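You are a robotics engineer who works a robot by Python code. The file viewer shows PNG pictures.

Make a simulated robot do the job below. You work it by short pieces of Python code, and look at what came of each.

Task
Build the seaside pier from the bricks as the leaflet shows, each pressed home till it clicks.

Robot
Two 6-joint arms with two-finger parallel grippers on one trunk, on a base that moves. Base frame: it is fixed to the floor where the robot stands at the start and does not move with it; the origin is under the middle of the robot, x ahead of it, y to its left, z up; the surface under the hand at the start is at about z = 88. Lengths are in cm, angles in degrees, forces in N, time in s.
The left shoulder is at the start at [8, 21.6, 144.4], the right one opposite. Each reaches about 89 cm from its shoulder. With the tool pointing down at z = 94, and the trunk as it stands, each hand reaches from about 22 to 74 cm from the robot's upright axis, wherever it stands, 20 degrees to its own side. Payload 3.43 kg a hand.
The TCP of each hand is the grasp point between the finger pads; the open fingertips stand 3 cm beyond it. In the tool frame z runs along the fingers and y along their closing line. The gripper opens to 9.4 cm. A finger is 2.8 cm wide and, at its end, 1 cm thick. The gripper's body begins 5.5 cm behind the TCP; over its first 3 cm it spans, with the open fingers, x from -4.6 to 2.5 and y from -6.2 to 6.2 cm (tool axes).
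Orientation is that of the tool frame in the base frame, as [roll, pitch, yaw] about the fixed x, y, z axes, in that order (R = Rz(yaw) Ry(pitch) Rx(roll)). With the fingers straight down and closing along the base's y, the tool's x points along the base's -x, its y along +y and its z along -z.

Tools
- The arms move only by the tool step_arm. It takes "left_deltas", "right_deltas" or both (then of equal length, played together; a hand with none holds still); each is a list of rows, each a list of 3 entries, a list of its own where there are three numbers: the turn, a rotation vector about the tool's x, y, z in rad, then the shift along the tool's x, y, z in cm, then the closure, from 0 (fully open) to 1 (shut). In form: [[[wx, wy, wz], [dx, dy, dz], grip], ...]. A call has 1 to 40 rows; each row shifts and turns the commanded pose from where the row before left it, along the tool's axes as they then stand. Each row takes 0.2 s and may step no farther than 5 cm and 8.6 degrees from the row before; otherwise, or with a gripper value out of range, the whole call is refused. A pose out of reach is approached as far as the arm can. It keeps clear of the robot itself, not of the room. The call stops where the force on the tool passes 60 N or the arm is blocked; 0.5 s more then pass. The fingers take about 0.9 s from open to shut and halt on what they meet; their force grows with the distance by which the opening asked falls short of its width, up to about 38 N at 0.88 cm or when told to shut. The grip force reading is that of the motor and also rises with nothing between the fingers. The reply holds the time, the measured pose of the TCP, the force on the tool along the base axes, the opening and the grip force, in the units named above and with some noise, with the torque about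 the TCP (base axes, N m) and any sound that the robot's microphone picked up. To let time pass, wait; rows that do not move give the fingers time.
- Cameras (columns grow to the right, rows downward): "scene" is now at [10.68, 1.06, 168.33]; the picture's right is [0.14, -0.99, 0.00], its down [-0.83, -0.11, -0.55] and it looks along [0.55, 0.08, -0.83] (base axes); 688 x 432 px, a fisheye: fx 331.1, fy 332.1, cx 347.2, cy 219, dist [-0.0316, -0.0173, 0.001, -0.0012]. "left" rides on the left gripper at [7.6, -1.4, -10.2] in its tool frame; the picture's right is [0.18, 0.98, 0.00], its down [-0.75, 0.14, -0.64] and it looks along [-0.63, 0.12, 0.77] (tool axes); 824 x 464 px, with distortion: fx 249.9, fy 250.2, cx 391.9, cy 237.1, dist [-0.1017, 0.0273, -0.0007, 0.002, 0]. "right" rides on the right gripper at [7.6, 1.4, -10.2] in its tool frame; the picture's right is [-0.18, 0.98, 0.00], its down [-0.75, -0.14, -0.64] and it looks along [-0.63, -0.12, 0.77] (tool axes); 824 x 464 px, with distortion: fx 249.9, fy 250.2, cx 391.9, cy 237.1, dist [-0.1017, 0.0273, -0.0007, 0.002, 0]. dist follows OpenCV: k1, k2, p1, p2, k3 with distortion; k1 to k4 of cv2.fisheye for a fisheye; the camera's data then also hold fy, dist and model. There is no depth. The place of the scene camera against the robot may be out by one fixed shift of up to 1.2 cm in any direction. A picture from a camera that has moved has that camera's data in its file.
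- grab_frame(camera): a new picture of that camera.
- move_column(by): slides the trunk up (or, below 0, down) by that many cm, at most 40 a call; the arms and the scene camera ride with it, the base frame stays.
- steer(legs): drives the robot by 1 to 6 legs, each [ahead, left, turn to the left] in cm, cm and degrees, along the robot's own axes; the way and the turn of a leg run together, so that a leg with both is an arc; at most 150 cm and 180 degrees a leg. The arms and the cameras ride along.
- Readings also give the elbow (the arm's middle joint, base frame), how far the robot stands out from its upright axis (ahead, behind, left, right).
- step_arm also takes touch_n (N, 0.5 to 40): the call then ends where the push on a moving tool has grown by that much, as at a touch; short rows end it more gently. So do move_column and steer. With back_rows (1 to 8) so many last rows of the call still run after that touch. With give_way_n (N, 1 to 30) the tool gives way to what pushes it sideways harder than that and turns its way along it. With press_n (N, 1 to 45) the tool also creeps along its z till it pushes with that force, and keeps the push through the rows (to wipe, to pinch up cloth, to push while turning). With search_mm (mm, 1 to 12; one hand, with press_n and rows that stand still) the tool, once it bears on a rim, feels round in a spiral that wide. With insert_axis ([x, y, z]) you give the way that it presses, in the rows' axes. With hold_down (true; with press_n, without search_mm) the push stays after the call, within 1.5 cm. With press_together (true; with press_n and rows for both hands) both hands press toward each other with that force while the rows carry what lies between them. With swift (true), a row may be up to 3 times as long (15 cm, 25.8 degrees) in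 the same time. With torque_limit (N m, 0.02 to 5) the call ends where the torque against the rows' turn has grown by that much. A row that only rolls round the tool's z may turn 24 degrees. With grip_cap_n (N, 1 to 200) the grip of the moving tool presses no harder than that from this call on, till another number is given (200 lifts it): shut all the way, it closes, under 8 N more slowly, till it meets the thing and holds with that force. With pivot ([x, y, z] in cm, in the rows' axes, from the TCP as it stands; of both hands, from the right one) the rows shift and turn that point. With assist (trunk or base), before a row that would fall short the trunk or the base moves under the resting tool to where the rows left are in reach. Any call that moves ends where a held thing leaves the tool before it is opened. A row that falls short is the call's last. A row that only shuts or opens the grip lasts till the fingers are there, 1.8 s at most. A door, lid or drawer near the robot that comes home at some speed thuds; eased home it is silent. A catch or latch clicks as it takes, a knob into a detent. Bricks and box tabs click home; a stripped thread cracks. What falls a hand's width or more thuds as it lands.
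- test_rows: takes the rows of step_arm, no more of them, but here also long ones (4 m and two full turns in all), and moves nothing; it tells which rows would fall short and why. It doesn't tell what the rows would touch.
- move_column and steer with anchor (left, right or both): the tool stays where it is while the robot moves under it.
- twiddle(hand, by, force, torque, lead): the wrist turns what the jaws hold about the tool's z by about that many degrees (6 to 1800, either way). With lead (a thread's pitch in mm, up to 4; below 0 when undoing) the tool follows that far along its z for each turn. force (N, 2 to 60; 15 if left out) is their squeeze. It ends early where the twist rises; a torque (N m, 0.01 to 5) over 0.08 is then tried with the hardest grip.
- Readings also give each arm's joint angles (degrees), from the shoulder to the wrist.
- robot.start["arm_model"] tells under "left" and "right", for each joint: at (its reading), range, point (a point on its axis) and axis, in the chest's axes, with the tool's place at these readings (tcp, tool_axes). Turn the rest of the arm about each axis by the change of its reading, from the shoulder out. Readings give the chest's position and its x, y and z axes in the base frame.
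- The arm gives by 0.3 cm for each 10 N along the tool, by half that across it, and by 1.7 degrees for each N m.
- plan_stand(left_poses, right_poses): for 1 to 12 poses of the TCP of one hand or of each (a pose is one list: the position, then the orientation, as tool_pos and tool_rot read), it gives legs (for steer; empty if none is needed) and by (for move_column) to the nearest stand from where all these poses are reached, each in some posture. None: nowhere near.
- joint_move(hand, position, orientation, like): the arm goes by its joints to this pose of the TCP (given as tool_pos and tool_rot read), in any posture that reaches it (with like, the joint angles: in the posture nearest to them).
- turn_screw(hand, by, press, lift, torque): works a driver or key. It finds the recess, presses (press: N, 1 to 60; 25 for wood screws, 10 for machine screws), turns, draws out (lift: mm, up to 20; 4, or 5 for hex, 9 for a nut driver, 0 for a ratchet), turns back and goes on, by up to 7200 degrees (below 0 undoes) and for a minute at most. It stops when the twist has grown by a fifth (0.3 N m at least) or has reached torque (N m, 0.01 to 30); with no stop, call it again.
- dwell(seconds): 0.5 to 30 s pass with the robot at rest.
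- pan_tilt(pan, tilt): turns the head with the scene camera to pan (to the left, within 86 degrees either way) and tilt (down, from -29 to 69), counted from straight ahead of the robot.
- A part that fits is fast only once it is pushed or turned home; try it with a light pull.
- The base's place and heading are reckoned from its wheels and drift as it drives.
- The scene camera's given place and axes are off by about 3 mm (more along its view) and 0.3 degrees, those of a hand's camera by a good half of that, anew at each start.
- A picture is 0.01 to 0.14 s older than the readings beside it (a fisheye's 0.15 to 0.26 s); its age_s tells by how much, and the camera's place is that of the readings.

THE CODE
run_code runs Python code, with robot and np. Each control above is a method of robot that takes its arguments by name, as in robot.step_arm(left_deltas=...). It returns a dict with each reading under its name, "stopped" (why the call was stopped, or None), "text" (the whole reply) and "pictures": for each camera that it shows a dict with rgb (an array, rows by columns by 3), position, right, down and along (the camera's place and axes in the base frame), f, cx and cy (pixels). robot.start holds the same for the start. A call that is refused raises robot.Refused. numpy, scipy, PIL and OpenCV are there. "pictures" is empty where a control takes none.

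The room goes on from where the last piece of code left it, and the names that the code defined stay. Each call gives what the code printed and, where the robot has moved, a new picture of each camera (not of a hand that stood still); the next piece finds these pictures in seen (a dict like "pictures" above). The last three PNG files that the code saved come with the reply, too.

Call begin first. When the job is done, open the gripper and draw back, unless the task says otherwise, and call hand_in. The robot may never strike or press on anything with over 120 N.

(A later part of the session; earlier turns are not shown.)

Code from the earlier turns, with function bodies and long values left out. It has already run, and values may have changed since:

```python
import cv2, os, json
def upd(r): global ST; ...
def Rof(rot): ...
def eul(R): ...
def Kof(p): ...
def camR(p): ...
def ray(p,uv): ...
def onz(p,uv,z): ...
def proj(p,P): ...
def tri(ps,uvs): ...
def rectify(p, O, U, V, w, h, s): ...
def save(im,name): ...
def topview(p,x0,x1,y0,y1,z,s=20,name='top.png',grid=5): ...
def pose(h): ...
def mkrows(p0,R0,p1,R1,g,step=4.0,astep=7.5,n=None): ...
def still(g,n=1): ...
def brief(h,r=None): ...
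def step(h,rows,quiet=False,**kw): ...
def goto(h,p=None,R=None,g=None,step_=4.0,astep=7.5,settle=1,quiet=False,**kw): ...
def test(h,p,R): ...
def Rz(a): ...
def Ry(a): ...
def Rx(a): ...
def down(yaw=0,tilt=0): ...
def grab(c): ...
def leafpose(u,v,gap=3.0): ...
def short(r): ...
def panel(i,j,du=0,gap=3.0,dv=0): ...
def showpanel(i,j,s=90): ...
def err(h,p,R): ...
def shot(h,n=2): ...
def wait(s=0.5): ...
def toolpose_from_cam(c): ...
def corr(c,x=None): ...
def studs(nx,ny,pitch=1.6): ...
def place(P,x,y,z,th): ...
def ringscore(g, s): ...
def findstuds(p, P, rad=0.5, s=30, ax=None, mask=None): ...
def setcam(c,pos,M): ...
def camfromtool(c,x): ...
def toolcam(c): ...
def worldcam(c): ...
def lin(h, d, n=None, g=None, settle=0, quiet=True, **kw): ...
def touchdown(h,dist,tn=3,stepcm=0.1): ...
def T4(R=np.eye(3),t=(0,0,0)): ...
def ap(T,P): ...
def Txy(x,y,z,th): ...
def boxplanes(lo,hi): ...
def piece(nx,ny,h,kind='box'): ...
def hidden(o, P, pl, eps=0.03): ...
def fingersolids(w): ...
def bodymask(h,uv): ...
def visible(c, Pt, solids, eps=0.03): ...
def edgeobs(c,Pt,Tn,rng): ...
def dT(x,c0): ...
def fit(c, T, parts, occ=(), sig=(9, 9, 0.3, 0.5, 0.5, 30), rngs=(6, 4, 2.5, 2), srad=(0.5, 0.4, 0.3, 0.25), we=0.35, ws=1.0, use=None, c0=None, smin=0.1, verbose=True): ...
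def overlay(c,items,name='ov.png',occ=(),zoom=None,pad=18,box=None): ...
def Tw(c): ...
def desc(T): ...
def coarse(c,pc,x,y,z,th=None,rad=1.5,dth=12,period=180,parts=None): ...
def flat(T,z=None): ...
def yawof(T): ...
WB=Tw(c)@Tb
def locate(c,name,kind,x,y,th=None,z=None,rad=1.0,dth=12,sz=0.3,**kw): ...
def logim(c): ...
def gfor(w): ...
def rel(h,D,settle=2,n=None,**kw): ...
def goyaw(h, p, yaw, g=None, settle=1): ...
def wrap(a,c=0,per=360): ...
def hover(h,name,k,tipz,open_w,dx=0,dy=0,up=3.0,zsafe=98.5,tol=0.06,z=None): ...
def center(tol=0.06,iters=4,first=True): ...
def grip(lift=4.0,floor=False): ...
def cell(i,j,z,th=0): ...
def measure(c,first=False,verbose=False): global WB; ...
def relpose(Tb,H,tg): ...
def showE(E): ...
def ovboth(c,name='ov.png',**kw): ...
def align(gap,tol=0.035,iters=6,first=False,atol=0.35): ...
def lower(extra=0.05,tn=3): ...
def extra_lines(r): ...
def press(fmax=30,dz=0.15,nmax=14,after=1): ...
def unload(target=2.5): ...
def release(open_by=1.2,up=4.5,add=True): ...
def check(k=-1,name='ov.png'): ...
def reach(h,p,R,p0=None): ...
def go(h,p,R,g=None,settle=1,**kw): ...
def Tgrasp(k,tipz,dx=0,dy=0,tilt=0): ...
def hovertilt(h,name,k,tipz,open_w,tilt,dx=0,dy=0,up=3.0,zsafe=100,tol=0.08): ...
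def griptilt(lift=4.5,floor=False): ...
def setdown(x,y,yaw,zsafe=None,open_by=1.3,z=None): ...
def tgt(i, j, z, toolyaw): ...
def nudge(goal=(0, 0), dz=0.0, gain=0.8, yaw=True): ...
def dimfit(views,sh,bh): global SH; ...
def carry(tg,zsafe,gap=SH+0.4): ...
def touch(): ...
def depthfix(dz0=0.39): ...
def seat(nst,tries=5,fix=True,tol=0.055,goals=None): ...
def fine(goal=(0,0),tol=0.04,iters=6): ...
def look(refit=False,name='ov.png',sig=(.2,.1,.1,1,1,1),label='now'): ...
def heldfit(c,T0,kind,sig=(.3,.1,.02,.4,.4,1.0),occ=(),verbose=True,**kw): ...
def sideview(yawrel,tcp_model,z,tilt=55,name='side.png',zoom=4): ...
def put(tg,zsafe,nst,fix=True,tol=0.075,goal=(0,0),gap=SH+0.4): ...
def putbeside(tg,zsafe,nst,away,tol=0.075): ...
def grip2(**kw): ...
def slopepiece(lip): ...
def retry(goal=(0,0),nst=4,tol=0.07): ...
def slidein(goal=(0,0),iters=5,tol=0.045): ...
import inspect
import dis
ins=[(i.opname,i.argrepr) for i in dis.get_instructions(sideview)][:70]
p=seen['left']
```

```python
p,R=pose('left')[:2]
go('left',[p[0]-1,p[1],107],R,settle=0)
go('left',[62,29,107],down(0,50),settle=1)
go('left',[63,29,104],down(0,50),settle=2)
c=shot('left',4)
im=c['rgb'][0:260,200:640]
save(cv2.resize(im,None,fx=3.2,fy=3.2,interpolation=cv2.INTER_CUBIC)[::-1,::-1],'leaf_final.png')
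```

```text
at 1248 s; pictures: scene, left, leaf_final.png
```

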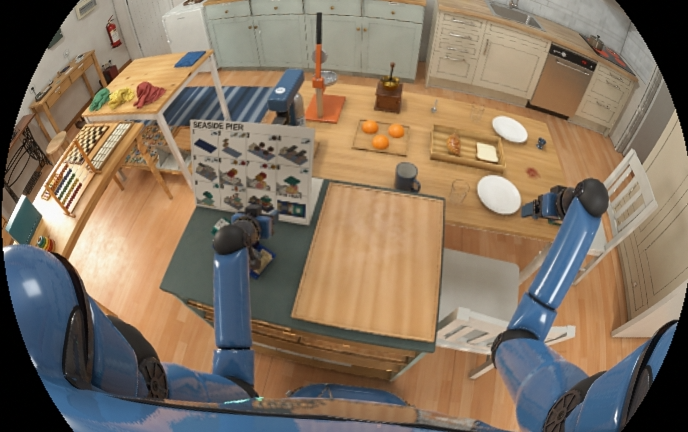

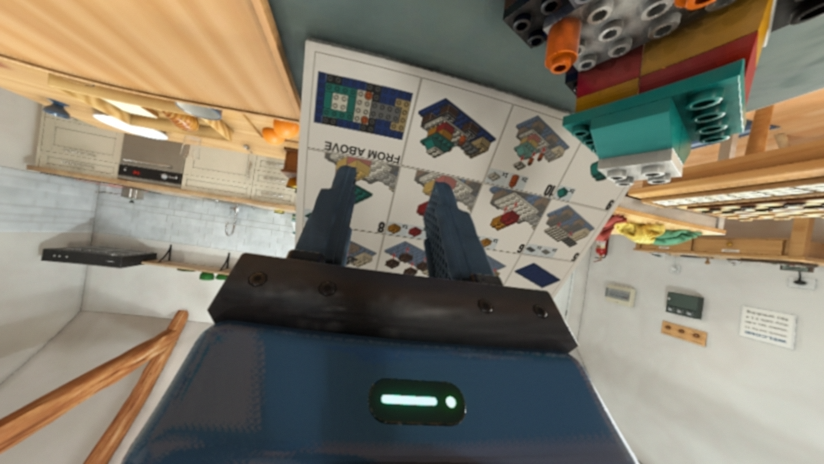

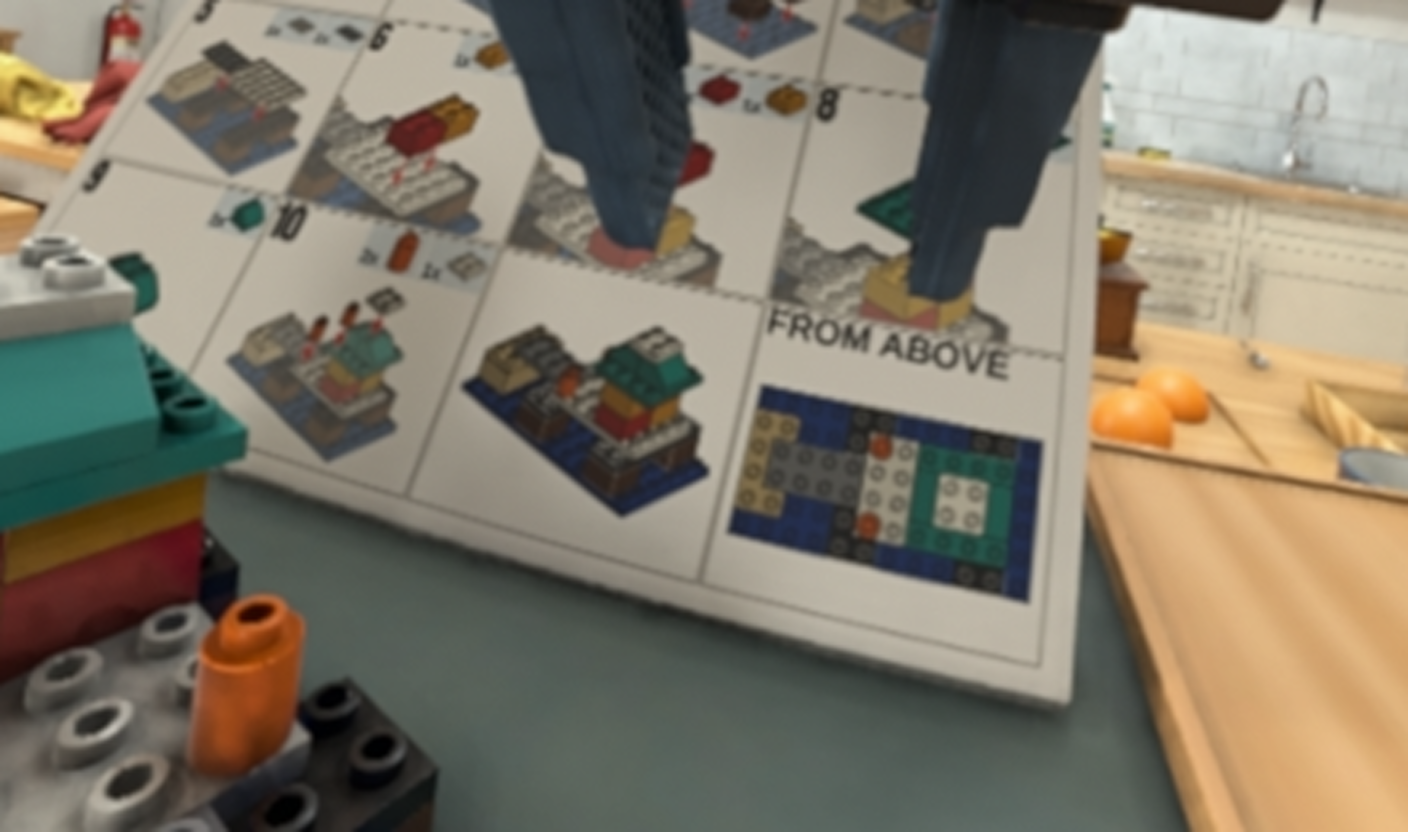

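```python
go('left',[60,27,112],down(0,45),settle=0)
go('left',[52,8,114],down(-10,40),g=0.0,settle=3)
cs=robot.grab_frame(camera='scene')['pictures']['scene']
p0=robot.start['pictures']['scene']
topview(p0,35,95,-30,70,88.6,s=9,name='top0.png',grid=10)
topview(cs,35,95,-30,70,88.6,s=9,name='top1.png',grid=10)
```

```text
at 1251 s; pictures: scene, left, top0.png, top1.png
```

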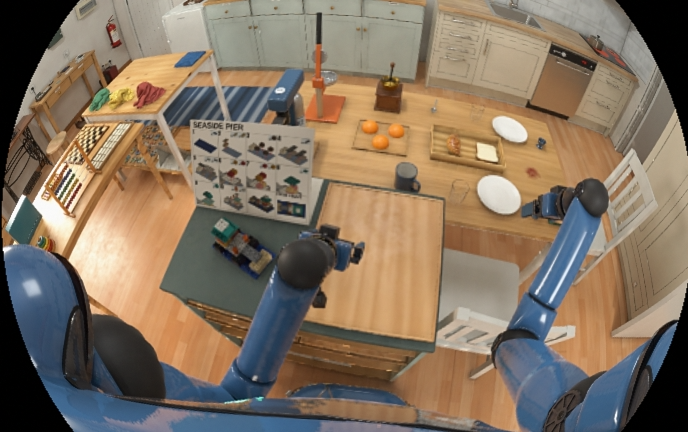

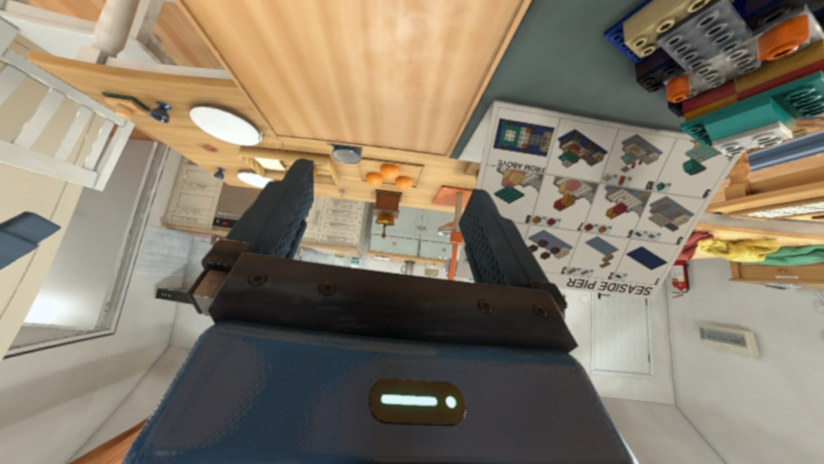

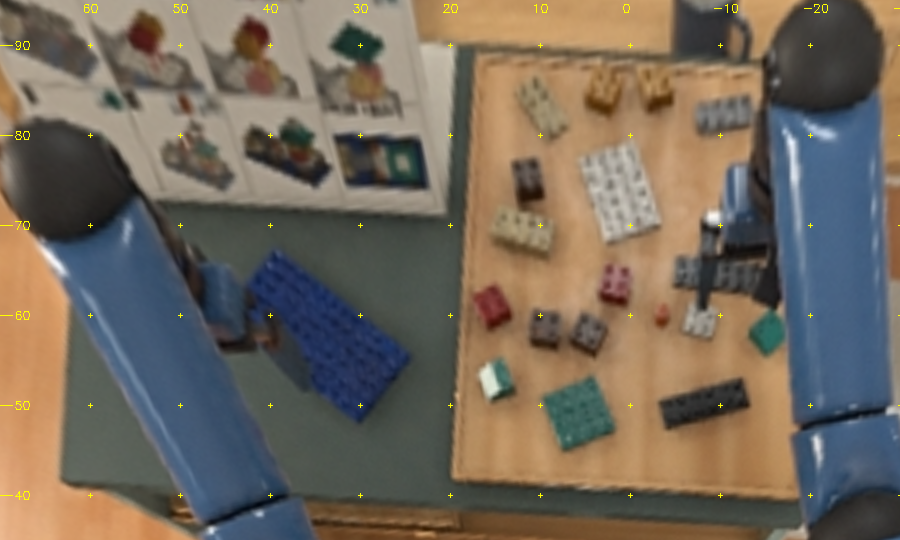

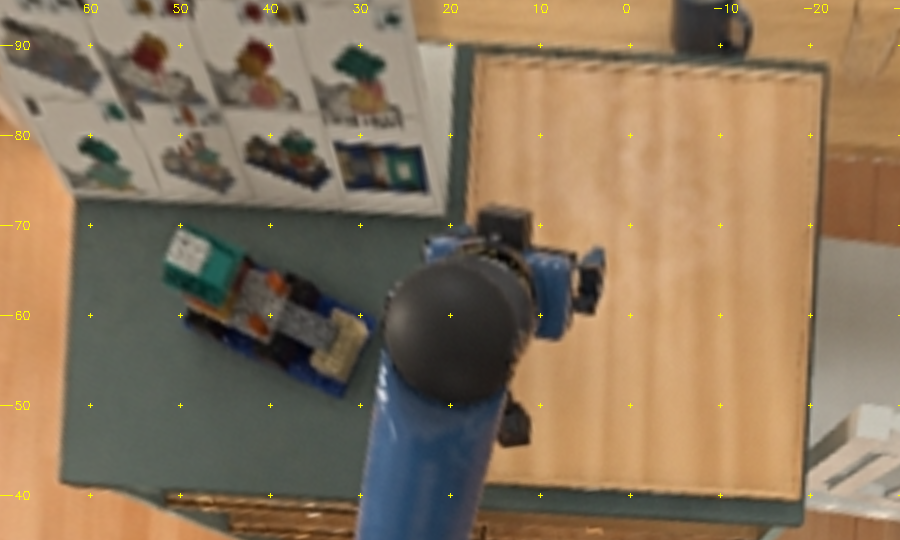

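```python
go('left',[50,4,117],down(-10,40),g=0.0,settle=1)
z=[[[0,0,0],[0,0,0],0.0]]*3
r=robot.step_arm(left_deltas=z,right_deltas=z)
print(r['text'][:1200])
cs=robot.grab_frame(camera='scene')['pictures']['scene']
save(cv2.resize(cs['rgb'][190:310,180:320],None,fx=6,fy=6,interpolation=cv2.INTER_CUBIC),'last.png')
```

```text
time: 1253.5
left_tool_pos: [50.02, 3.96, 116.94]
left_tool_rot: [179.6, 39.7, 169.3]
left_wrist_force: [-0.7, -0.4, -1.2]
left_mean force: [-0.18, -0.2, -0.03]
left_torque: [-0.02, -0.02, 0.0]
left_width: 9.41
left_grip_force: 0.1
left_joint angles: [-35.1, -3.9, 0.0, 138.2, -15.9, -97.0, 17.3]
left_elbow: [16.58, 20.6, 113.39]
right_tool_pos: [63.97, -40.0, 117.77]
right_tool_rot: [179.9, 27.7, -180.0]
right_wrist_force: [-0.8, 0.0, -0.6]
right_mean force: [0.06, -0.19, -0.08]
right_torque: [0.01, 0.01, 0.02]
right_width: 9.38
right_grip_force: 0.1
right_joint angles: [25.4, 22.1, 0.0, 110.1, 12.1, -106.4, -19.3]
right_elbow: [30.84, -28.92, 117.39]
left joints allow a turn about the tool's z of: [190.0, -150.0]
right joints allow a turn about the tool's z of: [190.0, -150.0]
trunk travel left (down, up): [-82.7, 1.3]
robot x, y, heading: [7.34, -0.23, -0.1]
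stands out: [59.1, 37.7, 31.3, 46.3]
chest position: [7.46, -0.0, 149.51]
chest axes: [[1.0, 0.0012, -0.0002], [-0.0012, 1.0, 0.0001], [0.0002, -0.0001, 1.0]]
head pan, tilt: [7.9, 56.0]
at 1254 s; pictures: scene, right, left, last.png
```

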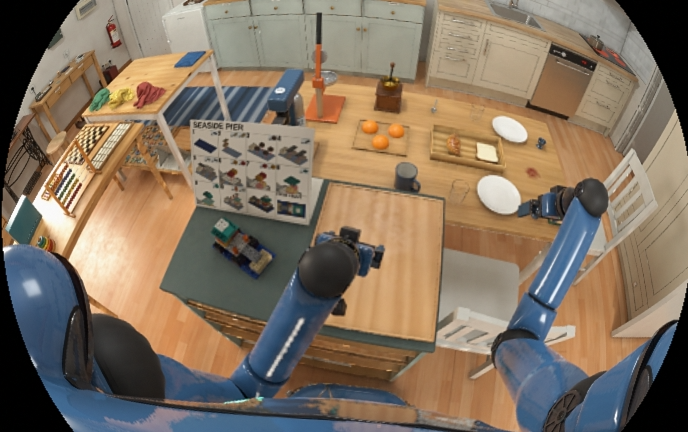

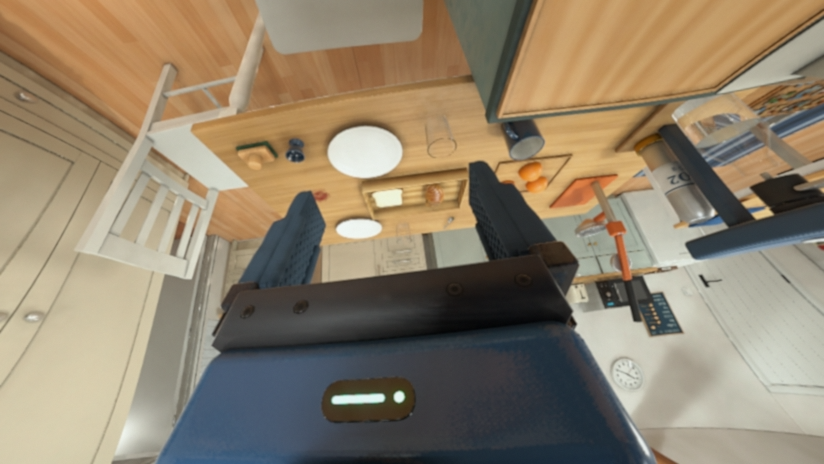

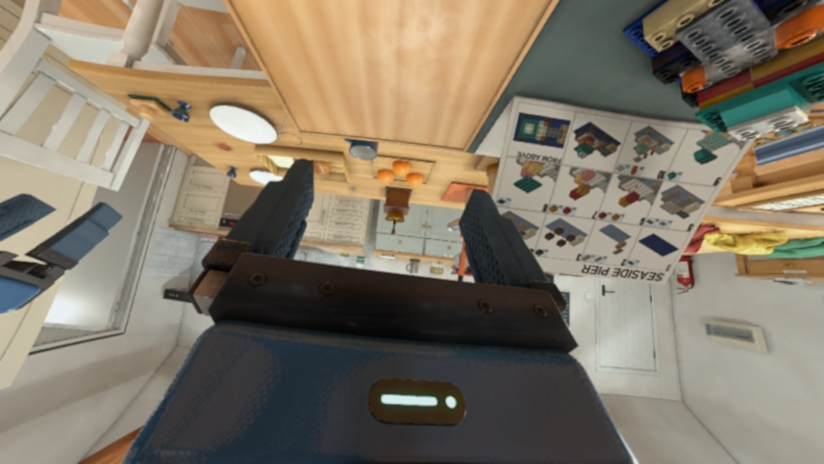

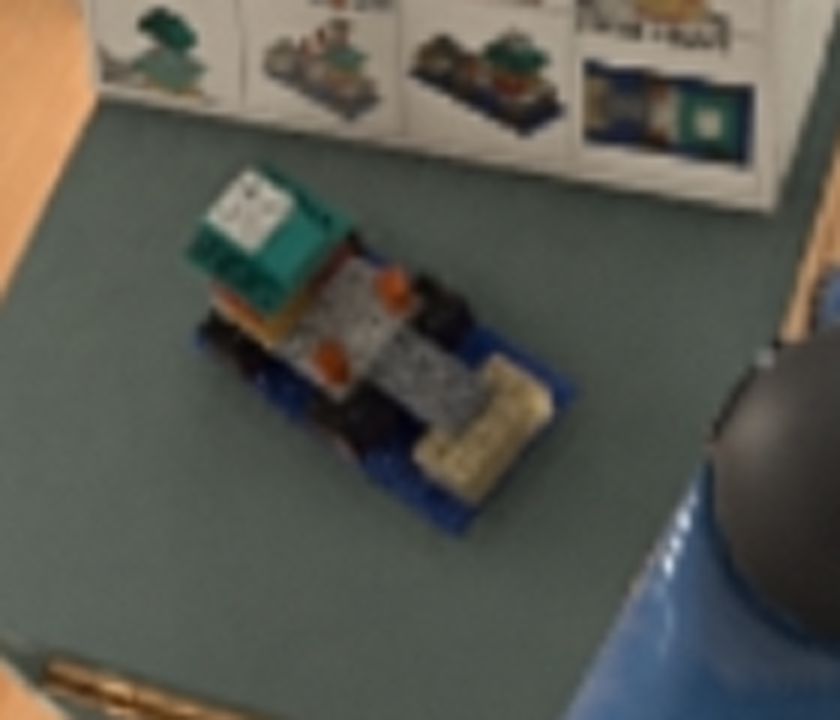

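Request:
hand_in()

```text
Handed in.
```

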